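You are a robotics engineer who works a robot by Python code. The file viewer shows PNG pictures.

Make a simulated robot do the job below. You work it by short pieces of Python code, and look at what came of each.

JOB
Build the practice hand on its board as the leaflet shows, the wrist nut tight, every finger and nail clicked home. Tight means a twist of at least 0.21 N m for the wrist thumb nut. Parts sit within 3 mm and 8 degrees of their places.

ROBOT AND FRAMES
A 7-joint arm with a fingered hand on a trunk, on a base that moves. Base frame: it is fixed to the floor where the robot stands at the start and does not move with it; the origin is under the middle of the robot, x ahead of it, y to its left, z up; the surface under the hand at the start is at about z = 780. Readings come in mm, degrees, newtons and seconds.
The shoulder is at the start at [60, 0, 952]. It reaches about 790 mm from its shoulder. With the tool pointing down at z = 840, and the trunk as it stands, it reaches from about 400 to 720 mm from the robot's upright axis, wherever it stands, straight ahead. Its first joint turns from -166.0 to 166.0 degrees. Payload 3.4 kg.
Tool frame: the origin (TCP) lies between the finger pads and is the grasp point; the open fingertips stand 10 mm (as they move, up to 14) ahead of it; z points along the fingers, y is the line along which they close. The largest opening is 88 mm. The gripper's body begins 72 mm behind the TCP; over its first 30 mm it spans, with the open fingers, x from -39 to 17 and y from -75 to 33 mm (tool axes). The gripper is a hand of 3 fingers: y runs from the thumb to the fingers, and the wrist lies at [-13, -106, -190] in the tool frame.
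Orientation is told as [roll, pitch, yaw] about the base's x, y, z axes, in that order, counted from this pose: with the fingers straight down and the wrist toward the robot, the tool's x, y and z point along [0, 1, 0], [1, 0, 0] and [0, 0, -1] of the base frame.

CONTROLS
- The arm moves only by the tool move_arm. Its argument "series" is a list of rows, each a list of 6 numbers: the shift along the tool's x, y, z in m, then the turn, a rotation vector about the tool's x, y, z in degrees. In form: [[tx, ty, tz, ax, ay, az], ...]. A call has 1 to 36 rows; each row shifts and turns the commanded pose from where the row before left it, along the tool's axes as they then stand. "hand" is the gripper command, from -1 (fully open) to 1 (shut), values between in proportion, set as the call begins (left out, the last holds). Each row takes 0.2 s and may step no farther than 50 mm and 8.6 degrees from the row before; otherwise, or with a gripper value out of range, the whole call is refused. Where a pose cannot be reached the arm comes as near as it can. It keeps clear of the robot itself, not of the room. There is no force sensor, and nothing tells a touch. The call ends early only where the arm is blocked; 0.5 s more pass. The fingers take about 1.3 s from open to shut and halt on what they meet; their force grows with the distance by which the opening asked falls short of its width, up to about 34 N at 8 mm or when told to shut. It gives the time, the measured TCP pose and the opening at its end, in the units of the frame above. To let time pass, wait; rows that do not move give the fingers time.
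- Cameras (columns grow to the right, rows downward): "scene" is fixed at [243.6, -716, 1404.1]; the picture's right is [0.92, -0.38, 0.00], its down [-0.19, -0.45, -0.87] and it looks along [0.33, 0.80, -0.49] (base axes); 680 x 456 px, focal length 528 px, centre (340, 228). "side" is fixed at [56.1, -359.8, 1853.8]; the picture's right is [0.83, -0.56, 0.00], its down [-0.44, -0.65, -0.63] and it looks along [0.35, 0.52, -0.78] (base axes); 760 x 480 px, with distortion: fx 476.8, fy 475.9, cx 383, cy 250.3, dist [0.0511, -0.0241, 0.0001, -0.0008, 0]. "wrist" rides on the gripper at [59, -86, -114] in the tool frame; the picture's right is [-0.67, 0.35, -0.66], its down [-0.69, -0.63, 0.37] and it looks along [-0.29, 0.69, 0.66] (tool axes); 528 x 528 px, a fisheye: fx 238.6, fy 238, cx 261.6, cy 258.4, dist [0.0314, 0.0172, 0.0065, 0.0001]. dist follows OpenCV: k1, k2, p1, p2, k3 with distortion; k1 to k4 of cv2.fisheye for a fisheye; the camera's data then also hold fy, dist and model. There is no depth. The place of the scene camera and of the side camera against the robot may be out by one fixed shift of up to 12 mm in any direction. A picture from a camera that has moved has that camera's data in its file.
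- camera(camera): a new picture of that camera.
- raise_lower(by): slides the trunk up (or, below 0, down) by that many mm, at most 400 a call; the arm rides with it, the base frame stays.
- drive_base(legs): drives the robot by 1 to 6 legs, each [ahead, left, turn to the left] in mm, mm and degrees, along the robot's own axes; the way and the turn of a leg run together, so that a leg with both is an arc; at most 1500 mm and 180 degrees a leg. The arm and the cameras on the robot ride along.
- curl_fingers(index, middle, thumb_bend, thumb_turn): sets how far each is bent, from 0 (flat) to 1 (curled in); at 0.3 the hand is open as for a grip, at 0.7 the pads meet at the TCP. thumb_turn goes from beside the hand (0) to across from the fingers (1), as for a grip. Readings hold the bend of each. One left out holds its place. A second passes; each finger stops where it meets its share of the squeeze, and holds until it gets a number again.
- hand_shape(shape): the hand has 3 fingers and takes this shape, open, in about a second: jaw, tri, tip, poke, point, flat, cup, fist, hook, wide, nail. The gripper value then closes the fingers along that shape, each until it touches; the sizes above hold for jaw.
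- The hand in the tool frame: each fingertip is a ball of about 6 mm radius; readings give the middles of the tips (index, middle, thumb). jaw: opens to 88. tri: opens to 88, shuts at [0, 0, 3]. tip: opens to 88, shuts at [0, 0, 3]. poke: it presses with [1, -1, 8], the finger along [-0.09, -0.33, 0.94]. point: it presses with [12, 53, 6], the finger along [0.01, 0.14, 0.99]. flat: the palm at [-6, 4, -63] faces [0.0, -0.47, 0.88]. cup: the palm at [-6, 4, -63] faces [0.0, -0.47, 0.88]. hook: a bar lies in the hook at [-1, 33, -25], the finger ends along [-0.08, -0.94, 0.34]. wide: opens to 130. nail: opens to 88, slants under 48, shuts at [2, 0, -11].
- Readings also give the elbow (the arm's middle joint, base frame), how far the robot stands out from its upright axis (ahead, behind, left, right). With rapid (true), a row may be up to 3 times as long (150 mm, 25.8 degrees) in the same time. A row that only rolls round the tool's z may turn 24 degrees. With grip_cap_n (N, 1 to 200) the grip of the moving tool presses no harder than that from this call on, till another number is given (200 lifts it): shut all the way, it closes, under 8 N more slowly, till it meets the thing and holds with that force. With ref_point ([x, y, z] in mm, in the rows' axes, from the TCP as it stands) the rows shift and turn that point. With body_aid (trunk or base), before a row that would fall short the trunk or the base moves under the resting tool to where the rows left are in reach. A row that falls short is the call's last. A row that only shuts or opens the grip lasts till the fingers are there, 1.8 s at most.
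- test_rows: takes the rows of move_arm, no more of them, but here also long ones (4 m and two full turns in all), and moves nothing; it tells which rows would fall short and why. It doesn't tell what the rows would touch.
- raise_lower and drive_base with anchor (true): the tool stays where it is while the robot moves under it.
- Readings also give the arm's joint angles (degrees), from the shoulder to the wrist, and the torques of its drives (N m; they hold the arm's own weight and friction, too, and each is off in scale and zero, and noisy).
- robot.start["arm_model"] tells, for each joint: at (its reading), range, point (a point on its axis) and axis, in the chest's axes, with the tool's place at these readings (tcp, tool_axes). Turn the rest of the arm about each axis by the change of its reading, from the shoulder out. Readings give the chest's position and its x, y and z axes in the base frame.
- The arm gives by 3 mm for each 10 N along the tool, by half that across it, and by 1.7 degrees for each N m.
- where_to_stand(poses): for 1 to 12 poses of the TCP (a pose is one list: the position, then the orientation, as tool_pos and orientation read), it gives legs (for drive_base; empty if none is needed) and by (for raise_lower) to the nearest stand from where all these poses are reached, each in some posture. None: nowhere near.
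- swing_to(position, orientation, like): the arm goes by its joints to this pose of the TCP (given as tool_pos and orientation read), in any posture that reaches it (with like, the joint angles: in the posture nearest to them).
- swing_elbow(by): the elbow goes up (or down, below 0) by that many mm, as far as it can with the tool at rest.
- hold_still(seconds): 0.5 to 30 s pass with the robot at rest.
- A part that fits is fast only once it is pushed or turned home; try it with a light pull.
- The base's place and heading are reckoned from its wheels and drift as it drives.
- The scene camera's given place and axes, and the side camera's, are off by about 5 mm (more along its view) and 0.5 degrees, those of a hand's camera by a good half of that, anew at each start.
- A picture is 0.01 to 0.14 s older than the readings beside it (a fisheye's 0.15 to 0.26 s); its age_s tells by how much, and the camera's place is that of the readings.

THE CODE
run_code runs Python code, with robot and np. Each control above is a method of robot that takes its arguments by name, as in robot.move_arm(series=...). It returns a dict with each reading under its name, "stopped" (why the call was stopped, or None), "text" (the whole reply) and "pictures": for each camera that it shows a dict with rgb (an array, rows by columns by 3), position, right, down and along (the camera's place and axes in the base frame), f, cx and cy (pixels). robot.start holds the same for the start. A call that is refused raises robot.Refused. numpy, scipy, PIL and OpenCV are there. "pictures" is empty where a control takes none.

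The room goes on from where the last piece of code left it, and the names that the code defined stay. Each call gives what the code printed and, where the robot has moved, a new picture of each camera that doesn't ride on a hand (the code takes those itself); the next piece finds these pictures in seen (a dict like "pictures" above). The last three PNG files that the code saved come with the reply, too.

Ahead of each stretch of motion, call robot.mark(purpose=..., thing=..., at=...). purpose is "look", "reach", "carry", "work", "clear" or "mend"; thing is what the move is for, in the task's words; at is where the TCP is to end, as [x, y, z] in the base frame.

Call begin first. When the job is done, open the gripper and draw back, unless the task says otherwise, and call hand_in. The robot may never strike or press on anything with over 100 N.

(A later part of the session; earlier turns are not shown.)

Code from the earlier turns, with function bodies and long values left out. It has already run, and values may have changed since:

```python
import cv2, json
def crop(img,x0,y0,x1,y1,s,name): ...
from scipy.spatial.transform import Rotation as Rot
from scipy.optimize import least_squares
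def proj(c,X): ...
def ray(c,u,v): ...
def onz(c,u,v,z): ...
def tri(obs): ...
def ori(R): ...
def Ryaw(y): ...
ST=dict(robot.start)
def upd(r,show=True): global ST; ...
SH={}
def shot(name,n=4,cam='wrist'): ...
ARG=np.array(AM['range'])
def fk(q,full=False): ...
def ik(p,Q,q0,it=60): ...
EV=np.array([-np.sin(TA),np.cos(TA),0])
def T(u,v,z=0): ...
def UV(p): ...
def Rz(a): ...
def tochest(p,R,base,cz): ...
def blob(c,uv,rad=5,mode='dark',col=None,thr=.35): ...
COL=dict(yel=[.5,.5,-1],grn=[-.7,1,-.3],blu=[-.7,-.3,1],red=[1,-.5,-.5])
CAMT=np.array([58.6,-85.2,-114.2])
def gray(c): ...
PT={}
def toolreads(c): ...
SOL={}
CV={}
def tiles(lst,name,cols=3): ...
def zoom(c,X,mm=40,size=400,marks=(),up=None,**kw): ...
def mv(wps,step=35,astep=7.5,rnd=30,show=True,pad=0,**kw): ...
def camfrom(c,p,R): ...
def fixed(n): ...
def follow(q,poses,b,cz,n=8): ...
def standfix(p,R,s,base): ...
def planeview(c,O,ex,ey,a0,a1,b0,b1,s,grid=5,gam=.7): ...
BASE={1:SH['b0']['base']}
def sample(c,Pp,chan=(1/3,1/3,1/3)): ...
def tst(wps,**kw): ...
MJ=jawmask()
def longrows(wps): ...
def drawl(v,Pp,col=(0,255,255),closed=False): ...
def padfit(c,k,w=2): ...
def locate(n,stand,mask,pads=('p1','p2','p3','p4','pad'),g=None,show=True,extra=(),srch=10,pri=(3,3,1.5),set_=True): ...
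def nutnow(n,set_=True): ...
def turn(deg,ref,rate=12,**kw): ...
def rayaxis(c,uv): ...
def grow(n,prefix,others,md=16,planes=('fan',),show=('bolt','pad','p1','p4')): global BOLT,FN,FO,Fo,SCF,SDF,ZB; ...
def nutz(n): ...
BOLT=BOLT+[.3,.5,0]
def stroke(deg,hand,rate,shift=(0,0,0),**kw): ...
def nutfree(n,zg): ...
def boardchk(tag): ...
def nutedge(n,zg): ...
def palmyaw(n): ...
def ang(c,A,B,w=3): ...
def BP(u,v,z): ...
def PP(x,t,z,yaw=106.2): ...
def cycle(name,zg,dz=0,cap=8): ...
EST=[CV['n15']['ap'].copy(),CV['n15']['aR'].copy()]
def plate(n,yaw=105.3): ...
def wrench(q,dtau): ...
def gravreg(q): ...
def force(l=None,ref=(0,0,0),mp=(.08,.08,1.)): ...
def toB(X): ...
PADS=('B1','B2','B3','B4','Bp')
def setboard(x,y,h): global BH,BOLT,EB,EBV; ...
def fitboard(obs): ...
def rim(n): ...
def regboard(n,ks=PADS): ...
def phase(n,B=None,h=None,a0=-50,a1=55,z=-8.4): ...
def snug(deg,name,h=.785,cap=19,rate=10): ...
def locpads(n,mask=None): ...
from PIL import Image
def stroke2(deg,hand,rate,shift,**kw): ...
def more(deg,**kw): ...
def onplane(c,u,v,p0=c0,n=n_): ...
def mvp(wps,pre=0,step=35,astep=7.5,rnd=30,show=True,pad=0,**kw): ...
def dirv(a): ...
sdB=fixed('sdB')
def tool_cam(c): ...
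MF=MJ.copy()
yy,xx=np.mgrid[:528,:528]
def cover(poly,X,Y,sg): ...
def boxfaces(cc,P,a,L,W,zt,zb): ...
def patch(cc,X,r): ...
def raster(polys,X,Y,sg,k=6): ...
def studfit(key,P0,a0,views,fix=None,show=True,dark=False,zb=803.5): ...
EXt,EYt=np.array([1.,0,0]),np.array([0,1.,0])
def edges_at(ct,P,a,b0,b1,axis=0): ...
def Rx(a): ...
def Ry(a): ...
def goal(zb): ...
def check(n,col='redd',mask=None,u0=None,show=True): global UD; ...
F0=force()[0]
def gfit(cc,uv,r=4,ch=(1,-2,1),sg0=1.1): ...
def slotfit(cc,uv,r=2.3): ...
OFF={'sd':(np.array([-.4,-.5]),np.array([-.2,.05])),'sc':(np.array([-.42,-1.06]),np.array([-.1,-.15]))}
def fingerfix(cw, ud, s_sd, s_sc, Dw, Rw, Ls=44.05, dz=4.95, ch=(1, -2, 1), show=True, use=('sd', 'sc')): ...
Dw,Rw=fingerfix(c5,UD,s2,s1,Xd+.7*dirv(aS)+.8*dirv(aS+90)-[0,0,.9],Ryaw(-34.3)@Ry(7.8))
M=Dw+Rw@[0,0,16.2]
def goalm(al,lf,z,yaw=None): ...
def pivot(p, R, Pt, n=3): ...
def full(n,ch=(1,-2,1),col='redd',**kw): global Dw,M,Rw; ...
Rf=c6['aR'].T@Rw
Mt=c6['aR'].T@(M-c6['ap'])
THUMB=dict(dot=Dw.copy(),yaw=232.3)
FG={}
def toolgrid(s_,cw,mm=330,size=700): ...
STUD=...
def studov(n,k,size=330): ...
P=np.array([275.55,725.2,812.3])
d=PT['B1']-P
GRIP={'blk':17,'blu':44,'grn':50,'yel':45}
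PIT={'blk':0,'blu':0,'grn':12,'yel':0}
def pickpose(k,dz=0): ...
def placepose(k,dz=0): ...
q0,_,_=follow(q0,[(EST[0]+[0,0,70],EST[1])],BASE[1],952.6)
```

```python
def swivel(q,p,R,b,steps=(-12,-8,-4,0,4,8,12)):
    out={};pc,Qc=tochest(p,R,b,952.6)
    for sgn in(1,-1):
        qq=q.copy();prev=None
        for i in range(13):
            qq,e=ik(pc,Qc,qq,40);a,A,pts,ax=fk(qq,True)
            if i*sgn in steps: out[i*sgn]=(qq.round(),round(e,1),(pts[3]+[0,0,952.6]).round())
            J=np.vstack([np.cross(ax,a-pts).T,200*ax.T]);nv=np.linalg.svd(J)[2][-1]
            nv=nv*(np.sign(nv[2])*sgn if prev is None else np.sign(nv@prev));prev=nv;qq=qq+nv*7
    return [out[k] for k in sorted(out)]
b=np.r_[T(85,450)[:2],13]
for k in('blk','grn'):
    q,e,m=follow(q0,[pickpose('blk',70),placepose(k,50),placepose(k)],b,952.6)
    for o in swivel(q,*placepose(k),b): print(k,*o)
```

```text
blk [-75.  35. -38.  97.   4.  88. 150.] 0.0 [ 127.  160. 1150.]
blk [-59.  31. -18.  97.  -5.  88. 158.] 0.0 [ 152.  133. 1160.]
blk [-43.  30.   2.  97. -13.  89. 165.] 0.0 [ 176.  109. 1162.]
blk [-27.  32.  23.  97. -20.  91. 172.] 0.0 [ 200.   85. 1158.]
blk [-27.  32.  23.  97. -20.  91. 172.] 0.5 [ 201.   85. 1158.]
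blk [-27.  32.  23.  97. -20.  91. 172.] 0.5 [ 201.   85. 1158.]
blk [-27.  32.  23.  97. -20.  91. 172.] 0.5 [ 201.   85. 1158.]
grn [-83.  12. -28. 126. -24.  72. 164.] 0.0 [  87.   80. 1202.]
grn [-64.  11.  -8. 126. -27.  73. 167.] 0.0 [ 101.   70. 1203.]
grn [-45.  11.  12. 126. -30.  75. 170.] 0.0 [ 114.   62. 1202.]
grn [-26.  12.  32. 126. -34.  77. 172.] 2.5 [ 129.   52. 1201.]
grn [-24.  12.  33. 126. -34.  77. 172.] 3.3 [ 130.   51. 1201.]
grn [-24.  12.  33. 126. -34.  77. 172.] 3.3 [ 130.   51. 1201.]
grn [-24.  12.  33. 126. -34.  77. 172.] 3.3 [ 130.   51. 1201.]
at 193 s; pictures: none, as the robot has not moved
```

```python
robot.mark(purpose='clear',thing='thumb (red dot)',at=[338,634,880])
r=mvp([(EST[0]+[0,0,25],EST[1]),(EST[0]+[4,-12,62],Ryaw(-45))],pre=3,step=22,rnd=8,hand=.57)
shot('t12',8);c12=locate('t12',1,MJ,pads=PADS)
Image.fromarray(c12['rgb']).resize((1056,1056),Image.BICUBIC).save('/tmp/a.png')
print(UV(np.r_[ST['robot x, y, heading'][:2],0]),UV(EST[0]))
```

```text
t 195.6 pos [341.7, 621.3, 882.0] ori [0.3, 0.0, -44.9] w 28.9 stop None 
  q [32.9, 2.2, 9.9, 120.5, -40.7, 32.1, 65.3] base [-121.8, 731.5, 12.9] trunk [-425.0, 165.0]
t12 n 48 ['B1', 'B4'] med 0.21 d [-0.48  0.63 -1.78 -0.29 -0.29  0.22] sd [0.16 0.1  0.21] 
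  at [344.48 624.98 880.43] [  0.32  -0.37 -44.75] vs est [ 0.71 -0.48 -1.57]
[ 45.87 740.15   0.  ] [476.24 531.48 880.43]
at 196 s; pictures: scene, side, a.png
```

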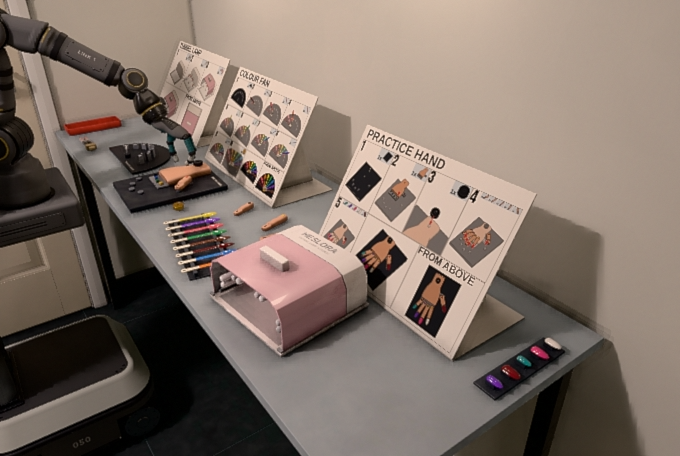

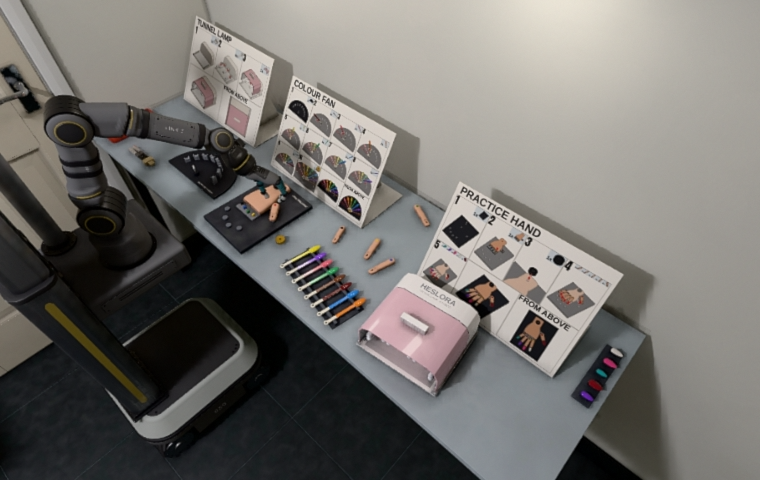

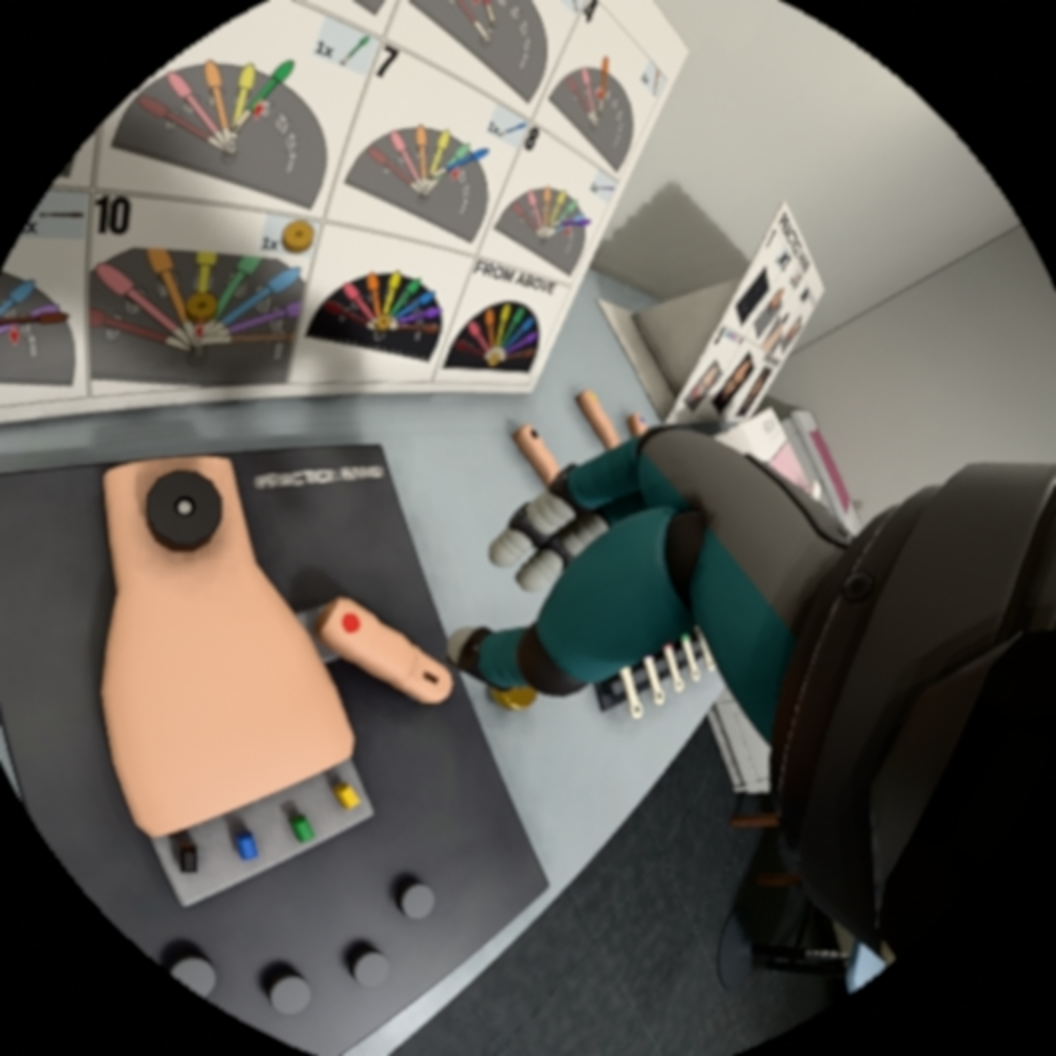

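```python
robot.mark(purpose='reach',thing='little finger (black dot)',at=[float(v) for v in EST[0]+T(30,-298)])
r=upd(robot.drive_base(legs=[[30,-298,0]]));print(r['text'][:300])
def newstand(i,prev):
    BASE[i]=np.array(ST['robot x, y, heading']);SOL[('s',i)]=SOL[('s',prev)].copy()
def fixstand(i,cc):
    p,R=toolreads(cc if 'tp' in cc else SH[cc]);o=np.r_[BASE[i][:2],0];dy=Rot.from_matrix(cc['aR']@R.T).as_rotvec(degrees=True)[2]
    e=cc['ap']-(o+Rz(dy)@(p-o));SOL[('s',i)]=np.array([e[0],e[1],dy]);print('stand',i,SOL[('s',i)],'dz',e[2])
STAND=2;newstand(2,1)
shot('f0',8);c=locate('f0',2,MJ,pads=(),pri=(6,6,1.5));fixstand(2,c)
Image.fromarray(c['rgb']).resize((1056,1056),Image.BICUBIC).save('/tmp/a.png')
```

```text
t 197.7 pos [439.9, 336.9, 882.7] ori [0.3, 0.0, -45.0] w 28.9 stop None 
  q [32.8, 2.2, 10.0, 120.5, -40.8, 32.1, 65.3] base [-19.5, 444.6, 12.9] trunk [-425.0, 165.0]
time_s: 197.7
tool_pos: [439.9, 336.9, 882.7]
orientation: [0.3, 0.0, -45.0]
width: 28.9
shape: wide
bend: [0.58, 0.57, 0.57, 1.0]
fingertips: [[5.2, 19.2, 3.4], [-10.2, 20.1, 2.9], [0.6, -20.0, 1.7]]
joint angles: [32.8, 2.2, 10.0, 120.5, -40.8, 32.1, 65.3]
joint torques: [0.22, -4.55, -0.13, -5.27
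f0 n 36 [] med 0.18 d [-0.32 -3.7  -0.77 -0.09  0.07  0.04] sd [0.55 0.56 0.54] 
  at [442.   336.4  881.59] [  0.19  -0.03 -45.01] vs est [  97.52 -288.58    1.16]
stand 2 [ 2.34 -1.52  0.11] dz -2.7823925031663066
at 198 s; pictures: scene, side, a.png
```

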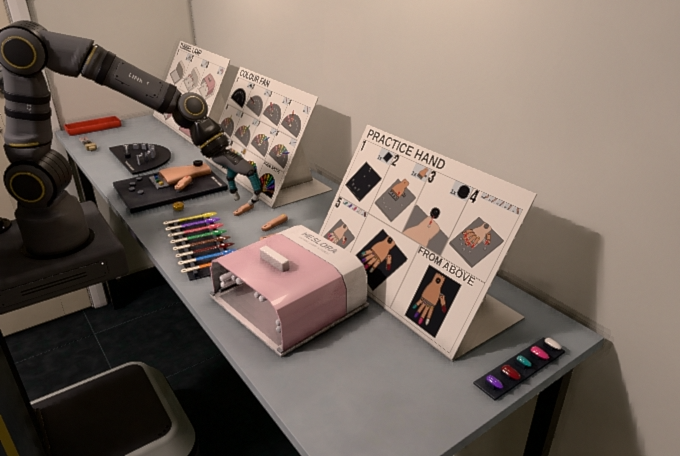

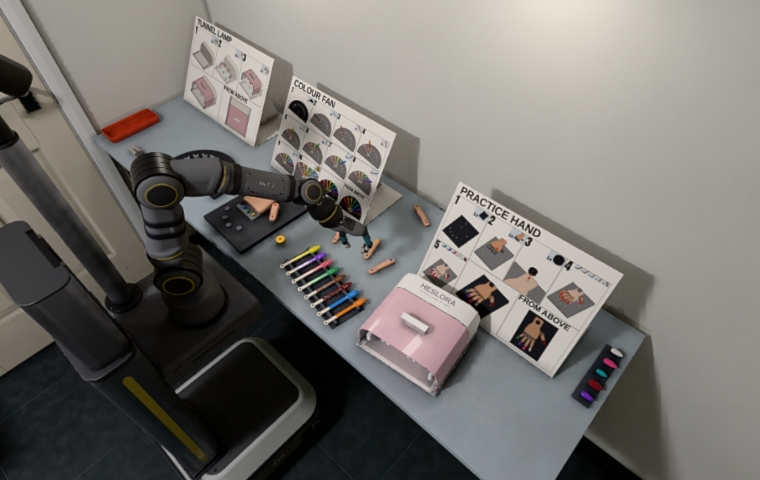

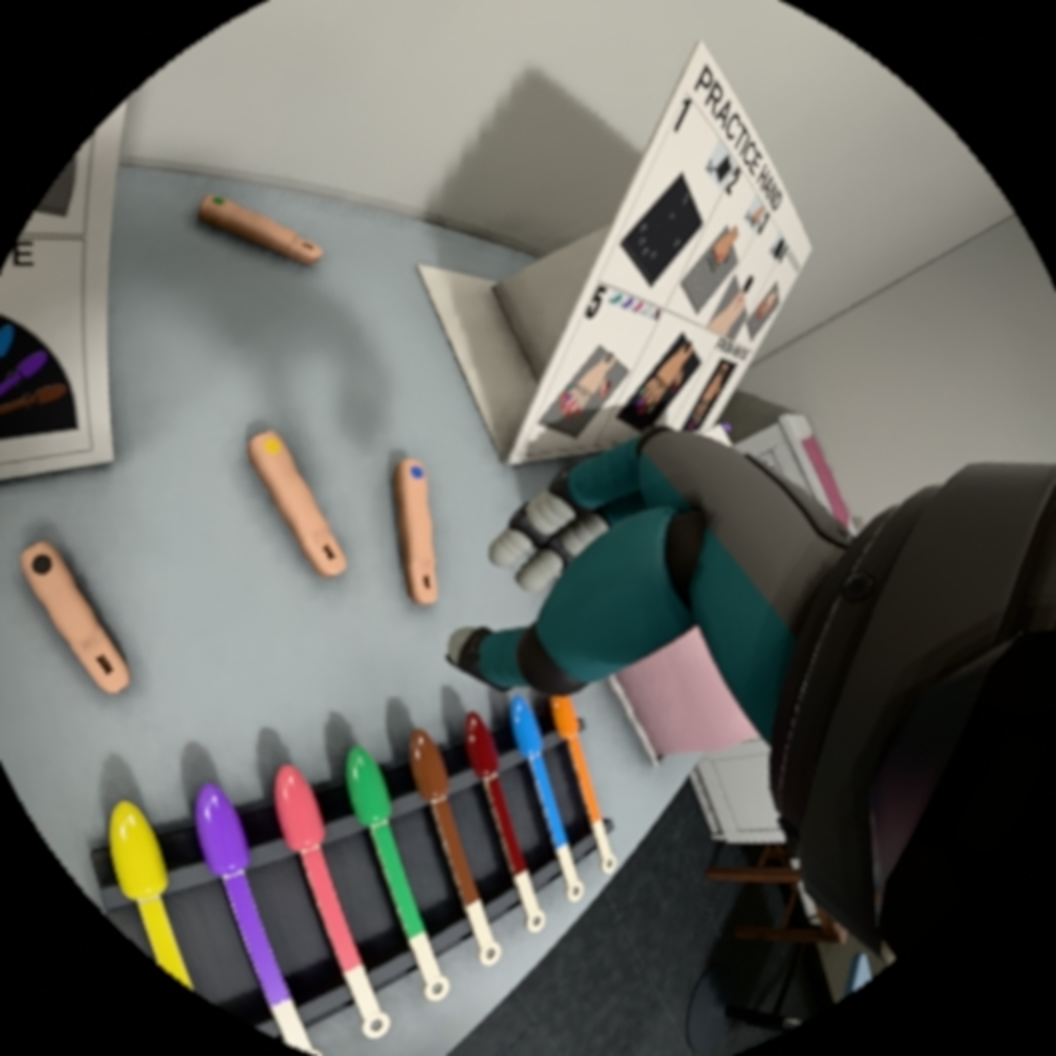

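```python
def fixstand(i,n):
    cc=CV[n];p,R=toolreads(SH[n]);o=np.r_[BASE[i][:2],0];dy=Rot.from_matrix(cc['aR']@R.T).as_rotvec(degrees=True)[2]
    e=cc['ap']-(o+Rz(dy)@(p-o));SOL[('s',i)]=np.array([e[0],e[1],dy]);print('stand',i,SOL[('s',i)],'dz',e[2])
fixstand(2,'f0')
DCH={'blk':(-.5,-.5,0),'blu':(-.7,-.3,1),'grn':(-1,1,0),'yel':(0,.75,-1),'red':(1,-2,1)}
def dotpx(cc,k,uv,rad=None):
    return np.array(blob(cc,uv,rad,'col',DCH[k],thr=.45))
def slotpx(cc,uv,rad): return np.array(blob(cc,uv,rad,'dark',thr=.45))
f0=CV['f0'];ims=[]
for k,(a,b) in dict(blk=((21,282),(52,332)),yel=((136,223),(164,276)),blu=((208,236),(213,291)),grn=((109,100),(153,123))).items():
    rad={'blk':6,'yel':5,'blu':4,'grn':3}[k];ua=dotpx(f0,k,a,rad);ub=slotpx(f0,b,rad-1)
    od=[(f0,*ua)]*3;os_=[(f0,*ub)]*3
    qa=proj(sdB,FG[k]['D']);qb=proj(sdB,FG[k]['S'])
    D1,e1=tri([(f0,*ua),(sdB,*(gfit(sdB,qa,3,DCH[k])[0]-(OFF['sd'][0] if k!='blk' else 0)))]);S1,e2=tri([(f0,*ub),(sdB,*qb)])
    D=onz(f0,*ua,796.2);S=onz(f0,*ub,791.3);d=S-D;print(k,'tri',D1,e1,S1,e2,'\n   plane',D,S,'%.1f %.1f'%(np.degrees(np.arctan2(d[1],d[0]))%360,np.hypot(*d[:2])))
    if k in('blk','yel'):
        u=dotpx(c12,k,proj(c12,D),3);print('   with t12',tri([(f0,*ua),(c12,*u)]))
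    FG[k].update(D=D,S=S,a=np.degrees(np.arctan2(d[1],d[0]))%360,L=np.hypot(*d[:2]),ua=ua,ub=ub)
    ims.append(planeview(f0,np.r_[D[:2],792],dirv(FG[k]['a']),dirv(FG[k]['a']+90),-16,88,-14,14,9,grid=4))
tiles(ims,'/tmp/a.png',1)
```

```text
stand 2 [ 2.62 -0.69 -0.02] dz -0.7715147000109255
blk tri [479.85 480.3  798.05] [0.24, 0.24] [442.94 457.11 793.33] [0.2, 0.2] 
   plane [480.64 480.64 796.2 ] [443.34 457.22 791.3 ] 212.1 44.0
   with t12 (array([481.04, 480.82, 795.96]), [0.33, 0.33])
yel tri [540.33 382.37 795.35] [0.03, 0.03] [487.76 356.36 792.72] [0.12, 0.12] 
   plane [539.87 382.6  796.2 ] [488.09 355.82 791.3 ] 207.4 58.3
   with t12 (array([541.04, 382.16, 794.5 ]), [0.16, 0.16])
blu tri [533.31 300.7  796.56] [0.08, 0.08] [471.29 304.14 792.33] [0.11, 0.11] 
   plane [533.6  300.44 796.2 ] [471.66 303.44 791.3 ] 177.2 62.0
grn tri [730.51 428.24 789.99] [0.86, 0.86] [703.31 362.72 793.09] [0.72, 0.72] 
   plane [720.09 428.16 796.2 ] [704.65 361.92 791.3 ] 256.9 68.0
at 198 s; pictures: a.png
```

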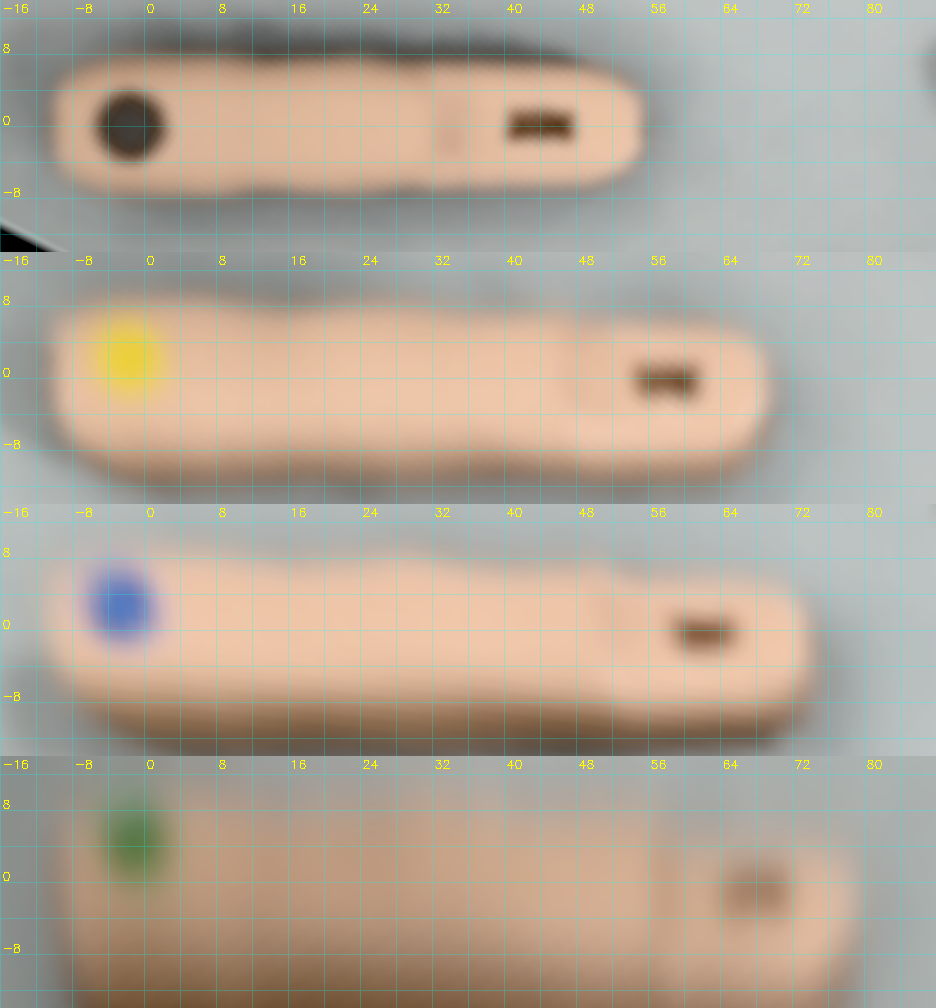

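```python
GRIP['blk']=16
k='blk';p,R=pickpose(k)
wp=[(p+[-4,-18,42],R),(p+[0,0,18],R),(p,R)];tst(wp,step=28,rnd=12)
robot.mark(purpose='reach',thing='little finger (black dot)',at=[float(v) for v in p])
mv(wp,step=28,rnd=12,hand=.48)
def atgrasp(n,k,u0=None):
    shot(n,8);cc=locate(n,STAND,MJ,pads=(),set_=False);u=dotpx(cc,k,proj(cc,FG[k]['D']) if u0 is None else u0,9)
    D=onz(cc,*u,796.3);Dt=cc['aR'].T@(D-cc['ap']);print('dot px',u,'world',D,'moved',D-FG[k]['D'],'in tool',Dt,'F',force()[0][:3],ST['fingertips'])
    crop(cc['rgb'],130,170,340,380,4,'/tmp/a.png');return cc,u,Dt
c,u,Dt=atgrasp('k0',k)
```

```text
8 every row is in reach
fingertips at the last pose, as now bent (base frame): [[479.0, 458.0, 790.0], [467.0, 450.0, 790.0], [454.0, 489.0, 791.0]]
t 199.9 pos [466.2, 473.3, 793.1] ori [0.2, 0.0, -57.9] w 34.2 stop None 
  q [11.8, 23.3, 15.7, 112.8, -59.2, 50.0, 115.0] base [-19.6, 444.8, 12.9] trunk [-425.0, 165.0]
k0 n 14 [] med 0.57 d [-2.47  4.15  0.7   0.23 -0.17  0.02] sd [0.23 0.15 0.29] 
  at [466.62 476.19 793.94] [  0.47   0.1  -57.86] vs est [-0.47  4.05  1.64]
dot px [236.6  281.42] world [480.23 481.34 796.3 ] moved [-0.42  0.7   0.1 ] in tool [14.28  2.87 -2.24] F [ 0.67 -0.35 -0.93] [[5.1, 22.9, 2.2], [-9.9, 22.9, 3.6], [0.6, -23.3, 1.9]]
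at 200 s; pictures: scene, side, a.png
```

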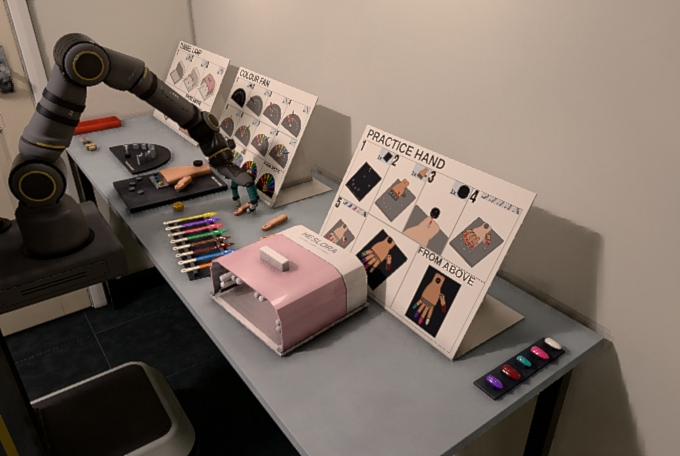

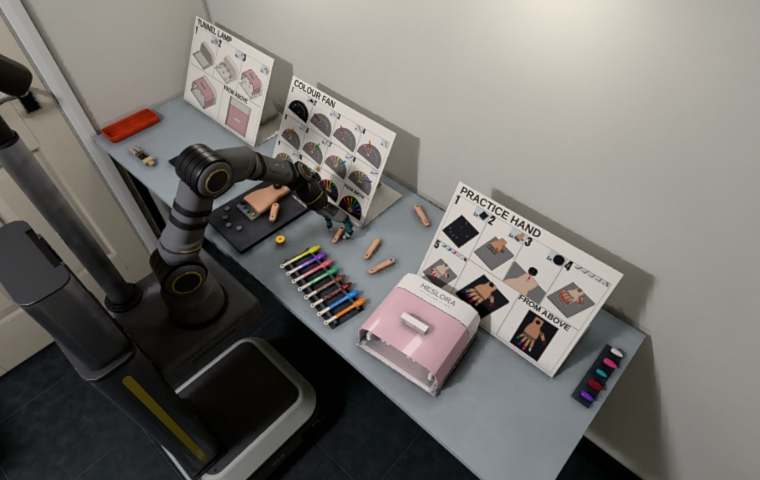

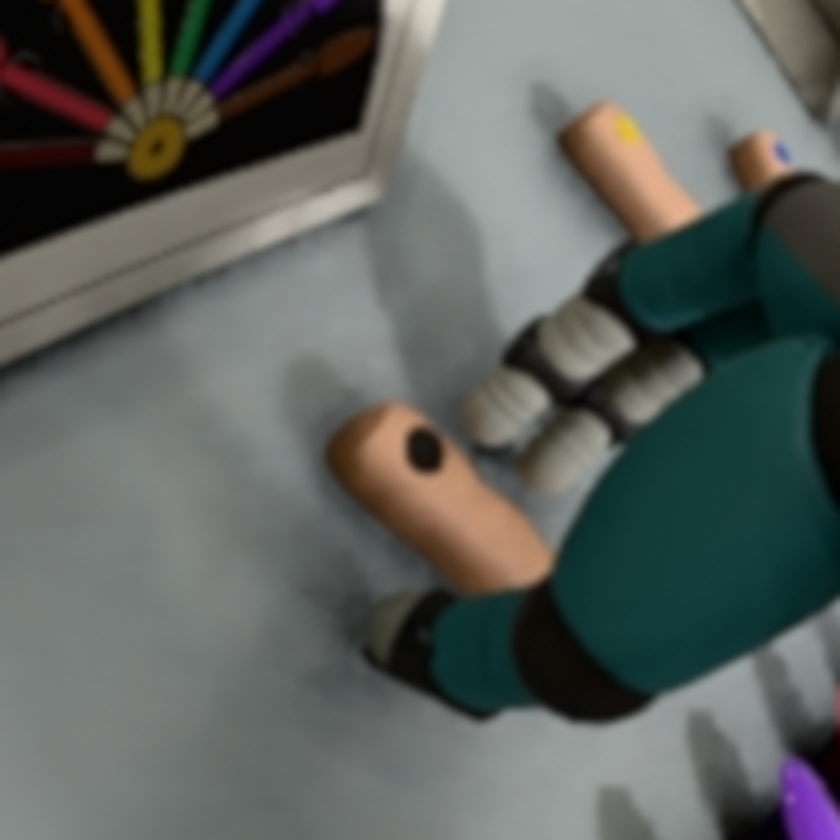

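```python
r=mvp([(EST[0]+EST[1]@[0,1.0,0.3],EST[1])],pad=5,hand=.92,grip_cap_n=11)
c,u,Dt=atgrasp('k1',k,u)
def sil(n,u,z,As=(-3,2,7,12,17,21),An=(-3,1,4),near=(-21,-13)):
    ct=tool_cam(SH[n]);o,d=ray(ct,*u);P=o+d*(z-o[2])/d[2]
    print(n,P,'far',[edges_at(ct,P,a,3,10) for a in As],'near',[edges_at(ct,P,a,*near) for a in An],'end',[edges_at(ct,P,a,-17,-9,1) for a in(-12,-8,-4)])
    return planeview(ct,P,-EXt,EYt,-18,56,-22,12,11,grid=2)
tiles([sil('k0',(236.6,281.42),-3.9),sil('k1',u,-4.2)],'/tmp/b.png',1)
```

```text
t 201.2 pos [466.6, 470.2, 793.6] ori [0.2, 0.0, -57.9] w 15.4 stop None 
  q [11.9, 23.3, 15.5, 112.8, -59.3, 49.8, 114.9] base [-19.6, 444.8, 12.9] trunk [-425.0, 165.0]
k1 n 13 [] med 0.61 d [-3.16  4.73 -0.57  0.28 -0.11 -0.08] sd [0.23 0.13 0.31] 
  at [466.84 474.75 792.59] [  0.45   0.2  -57.94] vs est [-0.79  3.46  0.59]
dot px [236.54 281.22] world [480.45 481.02 796.3 ] moved [-0.19  0.38  0.1 ] in tool [14.89  1.9  -3.6 ] F [0.03 0.14 0.44] [[5.0, 12.1, 3.4], [-9.5, 13.3, 3.3], [0.9, -11.4, 2.6]]
k0 [14.9   1.58 -3.9 ] far [4.23, 4.34, 3.98, 3.58, 3.74, 3.8] near [-16.04, -16.05, -15.86] end [-13.42, -13.12, -12.06]
k1 [15.12  1.43 -4.2 ] far [4.06, 4.49, 4.0, 3.74, 4.34, 4.49] near [-16.65, -16.37, -16.05] end [-13.66, -13.2, -11.99]
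at 201 s; pictures: scene, side, a.png, b.png
```

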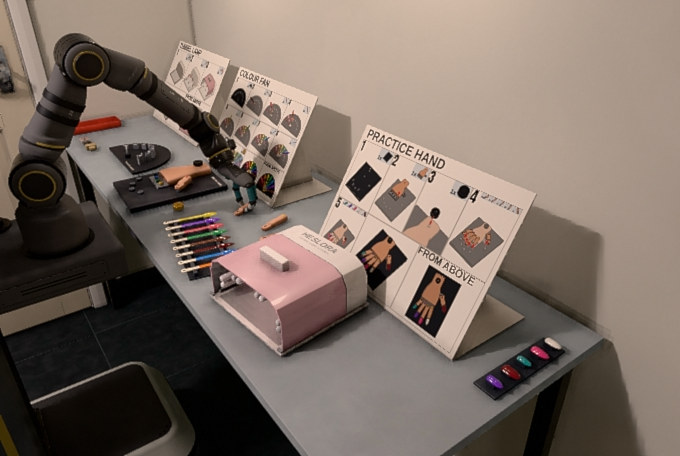

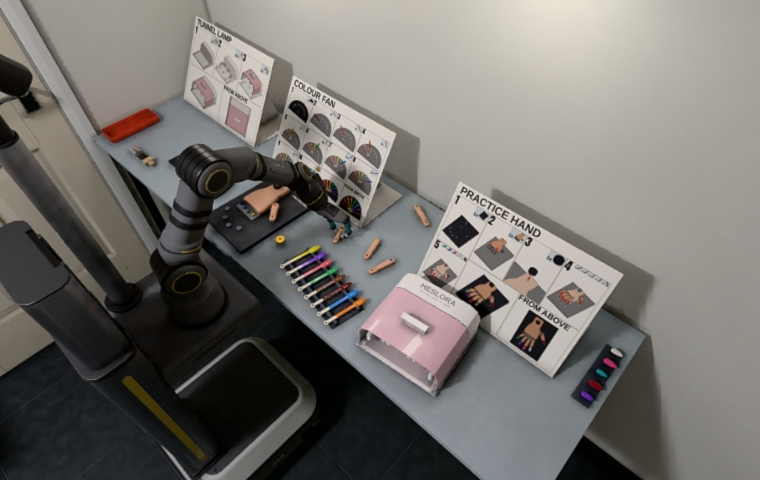

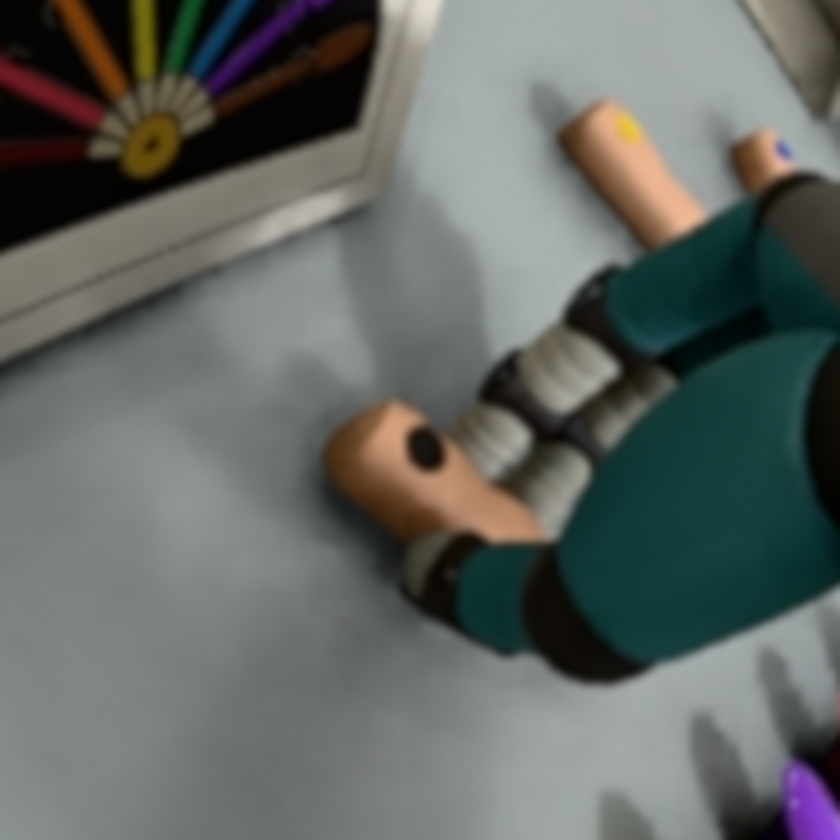

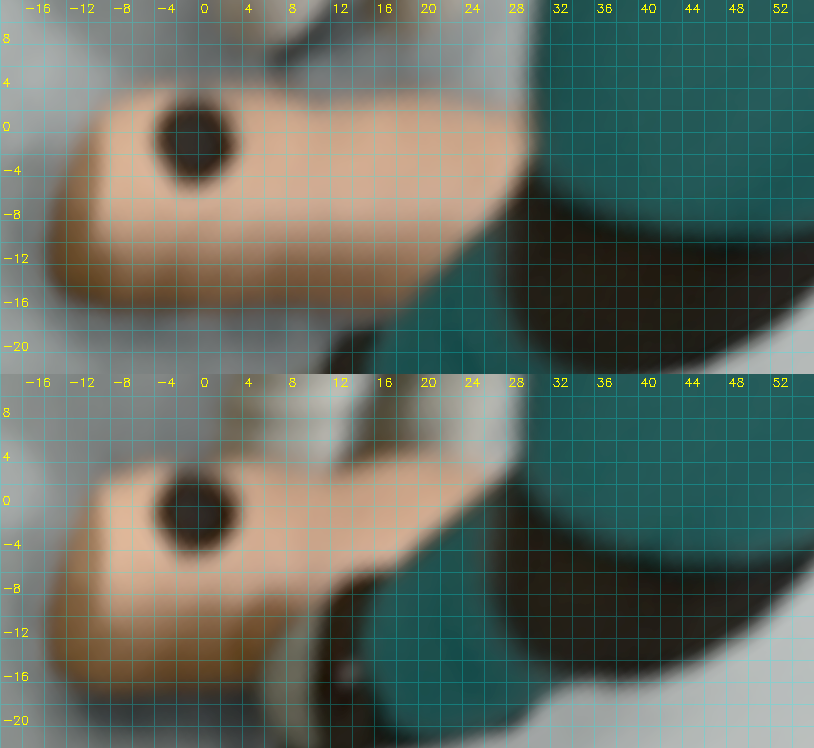

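```python
ECH={'blk':(-.5,-.5,0),'blu':(-.8,-.2,0.3),'grn':(-1,0,0),'yel':(0,.3,-1),'red':(.3,-1,0)}
def disc(cc,u,k,z,far=45,r0=3.9,show=False):
    o,d=ray(cc,*u);P=o+d*(z-o[2])/d[2];az=np.degrees(np.arctan2(d[1],d[0]));an=np.radians(az+np.arange(far,360-far+1,8));rs=np.arange(1.5,6.2,.05)
    Dd=np.stack([np.cos(an),np.sin(an),0*an],1)
    for it in range(3):
        I=sample(cc,P+rs[None,:,None]*Dd[:,None,:],ECH[k]);g=-np.gradient(cv2.GaussianBlur(I,(0,0),sigmaX=3,sigmaY=.3),axis=1);g=np.clip(g-.5*g.max(1,keepdims=True),0,None)+1e-9;e=(g*rs).sum(1)/g.sum(1)
        s=least_squares(lambda x:np.r_[Dd[:,:2]@x[:2]+x[2]-e,(x[2]-r0)*1.],[0,0,r0],loss='soft_l1',f_scale=.1);P=P+[s.x[0],s.x[1],0]
    if show:print('disc r %.2f rms %.2f'%(s.x[2],np.std(s.fun)),P)
    return proj(cc,P)
for n,u_ in(('t1',(230.09,281.2)),('t3',(233.1,279.0))): print(disc(tool_cam(SH[n]),u_,'red',-4.2,show=True))
uk0=disc(tool_cam(SH['k0']),(236.6,281.4),'blk',-3.9,show=True);uk1=disc(tool_cam(SH['k1']),u,'blk',-4.0,show=True);print(uk0,uk1)
def inhand(u,z,roll,pitch,yaw):
    global Rf,Mt,Dt
    o,d=ray(tool_cam(SH['k1']),*u);Dt=o+d*(z-o[2])/d[2];Rf=Rz(-yaw)@Ry(pitch)@Rx(roll);Mt=Dt+Rf@[1.1,0,16.2];print('Dt',Dt,'Mt',Mt)
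inhand(uk1,-4.0,1.5,2.0,2.0)
stud,aS=STUD['blk']
p,R=goalm(0,0,838);print(p,ori(R))
EST[0]=np.array([467.3,473.5,792.5]);EST[1]=Ryaw(-57.9)
wp=[(EST[0]+[0,0,35],EST[1]),(np.array([380,560,880.]),-70),(p+[12,-25,22],R),(p,R)]
tst(wp,step=34,rnd=20)
```

```text
disc r 3.80 rms 0.07 [18.83 -2.05 -4.2 ]
[230.01 281.16]
disc r 3.76 rms 0.08 [17.82  0.83 -4.2 ]
[233.13 279.05]
disc r 3.71 rms 0.11 [15.17  0.62 -3.9 ]
disc r 3.74 rms 0.06 [15.17  0.95 -4.  ]
[235.67 282.2 ] [235.98 281.79]
Dt [15.17  0.95 -4.  ] Mt [16.82  0.46 12.15]
[259.87 730.06 850.69] [  -1.95   -1.57 -104.41]
13 every row is in reach
fingertips at the last pose, as now bent (base frame): [[260.0, 715.0, 849.0], [246.0, 717.0, 849.0], [261.0, 738.0, 849.0]]
at 201 s; pictures: scene, side
```

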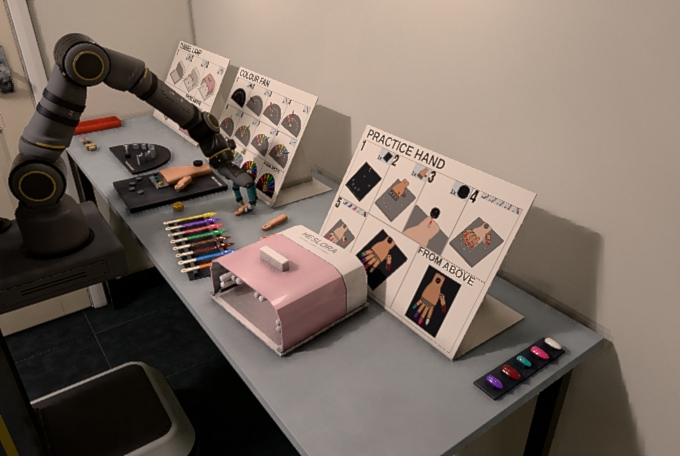

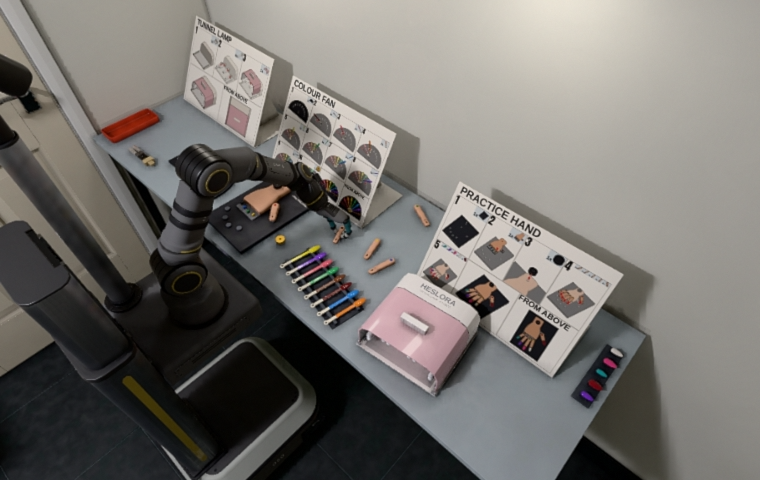

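```python
p,R=goalm(0,0,830)
wp=[(EST[0]+[0,0,35],EST[1]),(np.array([380,560,875.]),-70),(p+[8,-18,26],R),(p,R)]
robot.mark(purpose='carry',thing='little finger (black dot)',at=[float(v) for v in p])
mv(wp,step=34,rnd=20)
UD=uk1
def full2(n,k,fix=True,use=('sd','sc'),pads=None,show=True):
    global Dw,Rw,M,UD
    shot(n,8);m=MF.copy();m[np.hypot(xx-UD[0]+8,yy-UD[1]-8)<28]=False
    cc=locate(n,STAND,m,pads=PADS if pads is None else pads,set_=False)
    UD=disc(tool_cam(SH[n]),UD,k,Dt[2]);o,d=ray(tool_cam(SH[n]),*UD);D_=o+d*(Dt[2]-o[2])/d[2]
    Rw=cc['aR']@Rf;Dw=cc['ap']+cc['aR']@D_;M=Dw+Rw@[1.1,0,16.2]
    print('dot px',UD,'tool',D_,'mouth al %.2f lf %.2f z %.2f'%((M-stud)@dirv(aS),(M-stud)@dirv(aS+90),M[2]),'F',force()[0][:3],'dF',(force()[0]-F0)[:3],'w',ST['width'])
    shot('sc'+n,12,'scene');shot('sd'+n,12,'side');s1=fixed('sc'+n);s2=fixed('sd'+n)
    mk=[Dw,Dw+Rw@[-FG[k]['L'],0,4.95]]
    if show:
        tiles([zoom(s1,Dw+Rw@[-20,0,8],110,500,marks=mk,sharp=1)['im'],zoom(s2,Dw+Rw@[-20,0,8],110,500,marks=mk,sharp=1)['im'],zoom(cc,Dw+Rw@[-10,0,12],90,500)['im']],'/tmp/a.png',3)
    return cc
c=full2('k2',k);F0=force()[0]
Image.fromarray(c['rgb']).resize((1056,1056),Image.BICUBIC).save('/tmp/b.png')
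```

```text
t 204.4 pos [258.3, 728.7, 844.1] ori [-1.9, -1.6, -104.5] w 15.1 stop None 
  q [-26.5, 33.0, 23.6, 89.2, -18.6, 99.3, 171.1] base [-19.6, 444.8, 12.9] trunk [-425.0, 165.0]
numpy/_core/fromnumeric.py:3860: RuntimeWarning: Mean of empty slice.
  return _methods._mean(a, axis=axis, dtype=dtype,
numpy/_core/_methods.py:144: RuntimeWarning: invalid value encountered in scalar divide
  ret = ret.dtype.type(ret / rcount)
k2 n 0 [] med nan d [0. 0. 0. 0. 0. 0.] sd [3.  3.  1.5] 
  at [261.93 728.3  843.51] [  -1.87   -1.58 -104.47] vs est [ 2.06 -1.77  0.81]
dot px [235.47 281.67] tool [15.51  0.73 -4.  ] mouth al -2.75 lf 1.11 z 830.82 F [-0.1   0.08 -0.52] dF [-1.21  0.74  1.03] w 15.1
at 204 s; pictures: scene, side, a.png, b.png
```

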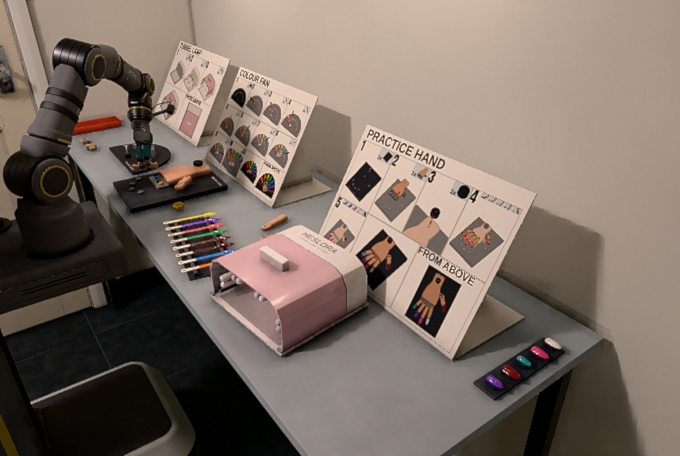

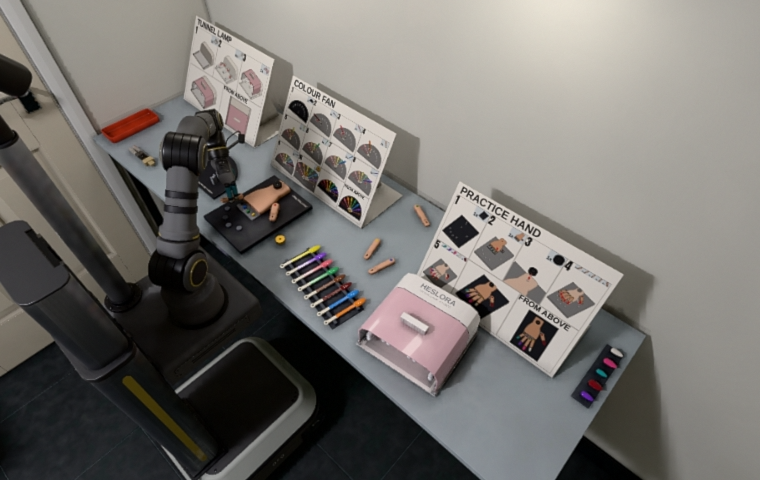

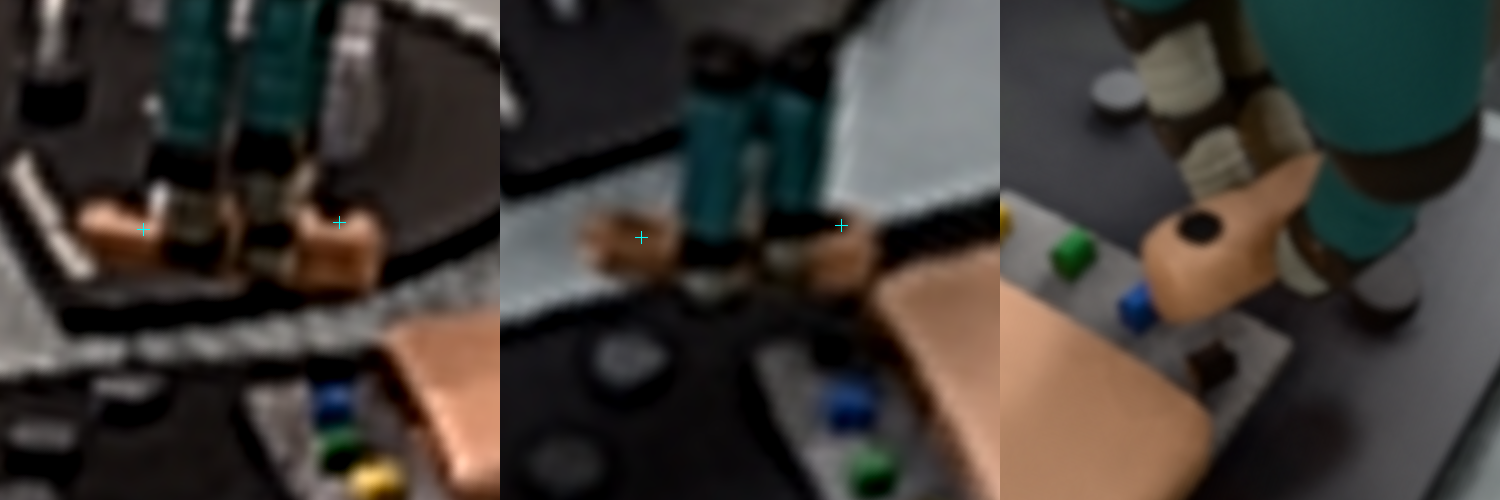

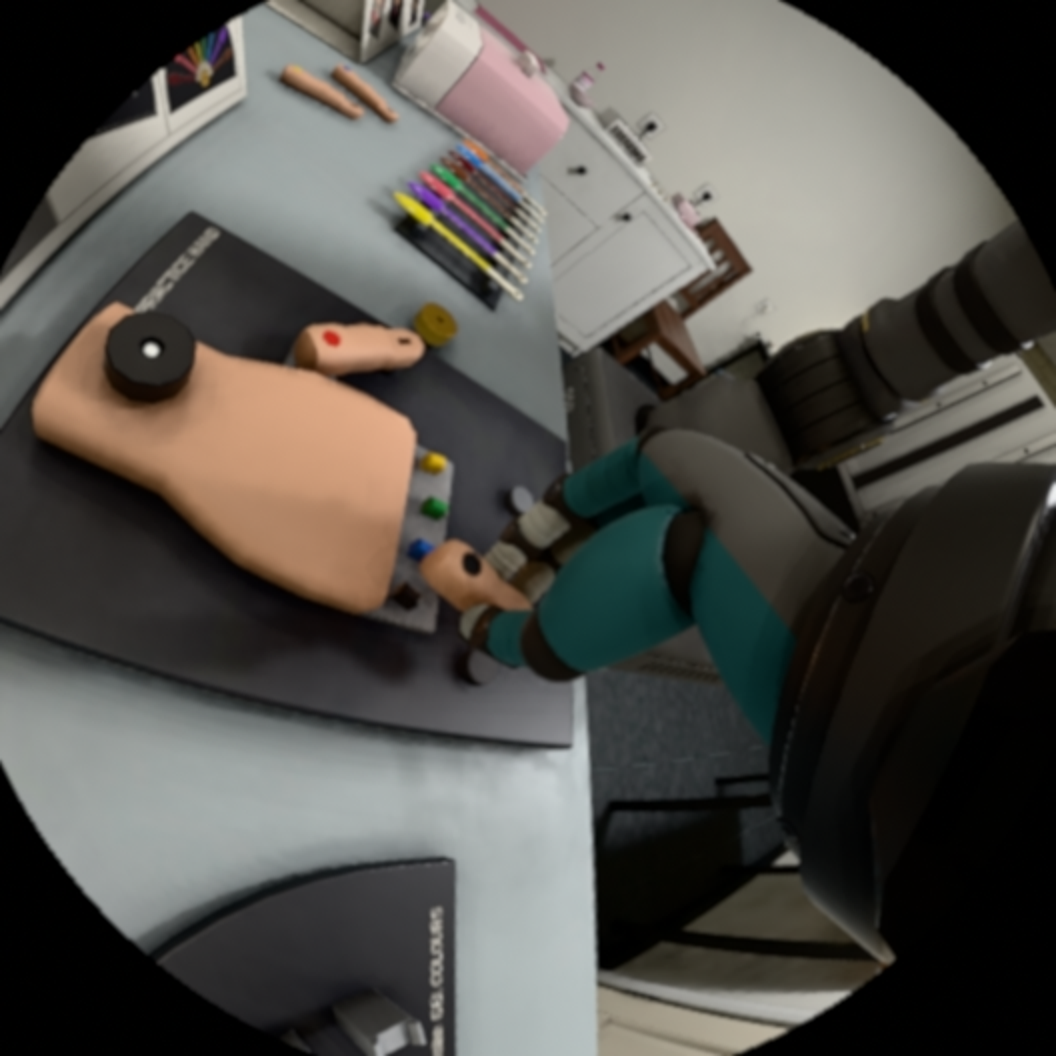

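```python
LM={}
def brightpx(cc,X,mm=4.2): 
    r=int(round(mm*238/np.linalg.norm(cc['position']-X)));return np.array(blob(cc,proj(cc,X),r,'bright',thr=.4))
ob=[(CV[n],*brightpx(CV[n],BOLT-[0,0,.5])) for n in('t3','t4','t7','t11','t12','n29','n30')];X,e=tri(ob);print('bolt',X,e);LM['bolt']=('bright',X)
ob=[(CV[n],*disc(CV[n],proj(CV[n],THUMB['dot']),'red',820.5)) for n in('t10','t11','t12')];print('red dot',tri(ob),[onz(*o,820.5) for o in ob])
LM['dred']=('dot',np.mean([onz(*o,820.5) for o in ob],0),'red')
S=LM['dred'][1]+44.05*dirv(232.3)-[0,0,4.95];u_=slotpx(c12,proj(c12,S),4);print('slot',S,[onz(c12,*u_,z) for z in(815,815.5,816,816.5)])
LM['sred']=('slot',onz(c12,*u_,815.7))
for k_ in('yel','grn','blu'): LM['st'+k_]=('stud',STUD[k_][0]-[0,0,3.5],k_)
def lmobs(cc,key,srch=False):
    l=LM[key];X=l[1];q=proj(cc,X);dist=np.linalg.norm(cc['position']-X)
    if l[0]=='bright': return brightpx(cc,X,7 if srch else 4.2),.15
    if l[0]=='slot': return slotpx(cc,q,int(round((6 if srch else 4.6)*238/dist))),.25
    if l[0]=='dot':
        if srch: return dotpx(cc,l[2],q,int(round(7*238/dist))),.4
        return disc(cc,q,l[2],X[2]),.15
    if l[0]=='stud':
        if srch: return np.array(blob(cc,q,8,'col',COL[l[2]])),.5
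        CV['_']=cc;x=studfit(l[2],X,STUD[l[2]][1],['_'],fix={2:STUD[l[2]][1],3:9,4:5,5:811.8,6:1.6},show=False,zb=805.0);return proj(cc,np.r_[x[:2],X[2]]),.25
    if l[0]=='pad':
        P,e=padfit(cc,l[2],3 if srch else 1.5);return proj(cc,P),.25 if e<.15 else 2
def locb(n,keys,show=True,g=None):
    c=SH[n];c['stand']=STAND;c['base']=BASE[STAND];gray(c)
    p0,R0_=standfix(*toolreads(c),STAND,c['base']);p,R=(p0-[0,0,.6],R0_) if g is None else g
    for it in range(3):
        cc=camfrom(c,p,R);o=[(k,)+lmobs(cc,k,it==0) for k in keys];o=[a for a in o if np.isfinite(a[1]).all()]
        X=np.array([LM[a[0]][1] for a in o]);U=np.array([a[1] for a in o]);S=np.array([a[2] for a in o])[:,None]
        def f(x): return np.r_[((proj(camfrom(c,p0+x[:3],Rot.from_rotvec(np.radians(x[3:])).as_matrix()@R0_),X)-U)/S).ravel(),(x[:3]+[0,0,.5])/[3,3,.8],x[3:]/.2]
        s=least_squares(f,np.r_[p-p0,0,0,0],loss='soft_l1',f_scale=1.5);p=p0+s.x[:3];R=Rot.from_rotvec(np.radians(s.x[3:])).as_matrix()@R0_
    cc=camfrom(c,p,R);cc['ap']=p;cc['aR']=R;cc['lobs']={a[0]:a[1] for a in o};CV[n]=cc
    if show: print(n,'d',s.x,'sd',np.sqrt(np.diag(np.linalg.inv(s.jac.T@s.jac)))[:3],{a[0]:tuple(float(v) for v in np.round(r_,2)) for a,r_ in zip(o,U-proj(cc,X))},'\n  at',p,ori(R),'vs est',p-EST[0])
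    return cc
for k_ in('yel','grn','blu'):
    o=np.array([studfit(k_,STUD[k_][0],STUD[k_][1],[n],fix={2:STUD[k_][1],3:9,4:5,5:811.8,6:1.6},show=False,zb=805.0)[:2] for n in('t3','t7','t12','n30','n29')]);print(k_,(o-STUD[k_][0][:2]).T.round(2))
LM['pB4']=('pad',PT['B4'],'B4')
c=locb('k2',['bolt','dred','sred','styel','stgrn'])
```

```text
bolt [392.43 715.29 833.58] [0.13, 0.11, 0.13, 0.16, 0.24, 0.27, 0.41]
red dot (array([351.4 , 651.49, 821.24]), [0.11, 0.06, 0.11]) [array([351.76, 650.95, 820.5 ]), array([351.79, 650.77, 820.5 ]), array([351.44, 651.12, 820.5 ])]
slot [324.73 616.09 815.55] [array([324.65, 615.88, 815.  ]), array([324.65, 616.18, 815.5 ]), array([324.64, 616.49, 816.  ]), array([324.63, 616.79, 816.5 ])]
yel [[-0.17 -0.24 -0.15  0.16  0.15]
 [-0.16  0.02 -0.34  0.09  0.02]]
grn [[ 0.08 -0.05  0.07  0.34 -0.4 ]
 [-0.11  0.12 -0.39  0.03 -0.09]]
blu [[-0.02 -0.02 -0.03  0.43  0.02]
 [-0.34  0.05 -0.45  0.11  0.11]]
k2 d [-1.5   1.15  0.92 -0.02  0.05  0.03] sd [0.22 0.24 0.33] {'bolt': (-0.01, 0.01), 'dred': (0.14, 0.02), 'sred': (-0.07, 0.05), 'styel': (-0.35, -0.7), 'stgrn': (-0.03, 0.25)} 
  at [260.42 729.45 844.43] [  -1.91   -1.62 -104.44] vs est [ 0.55 -0.62  1.74]
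at 204 s; pictures: none, as the robot has not moved
```

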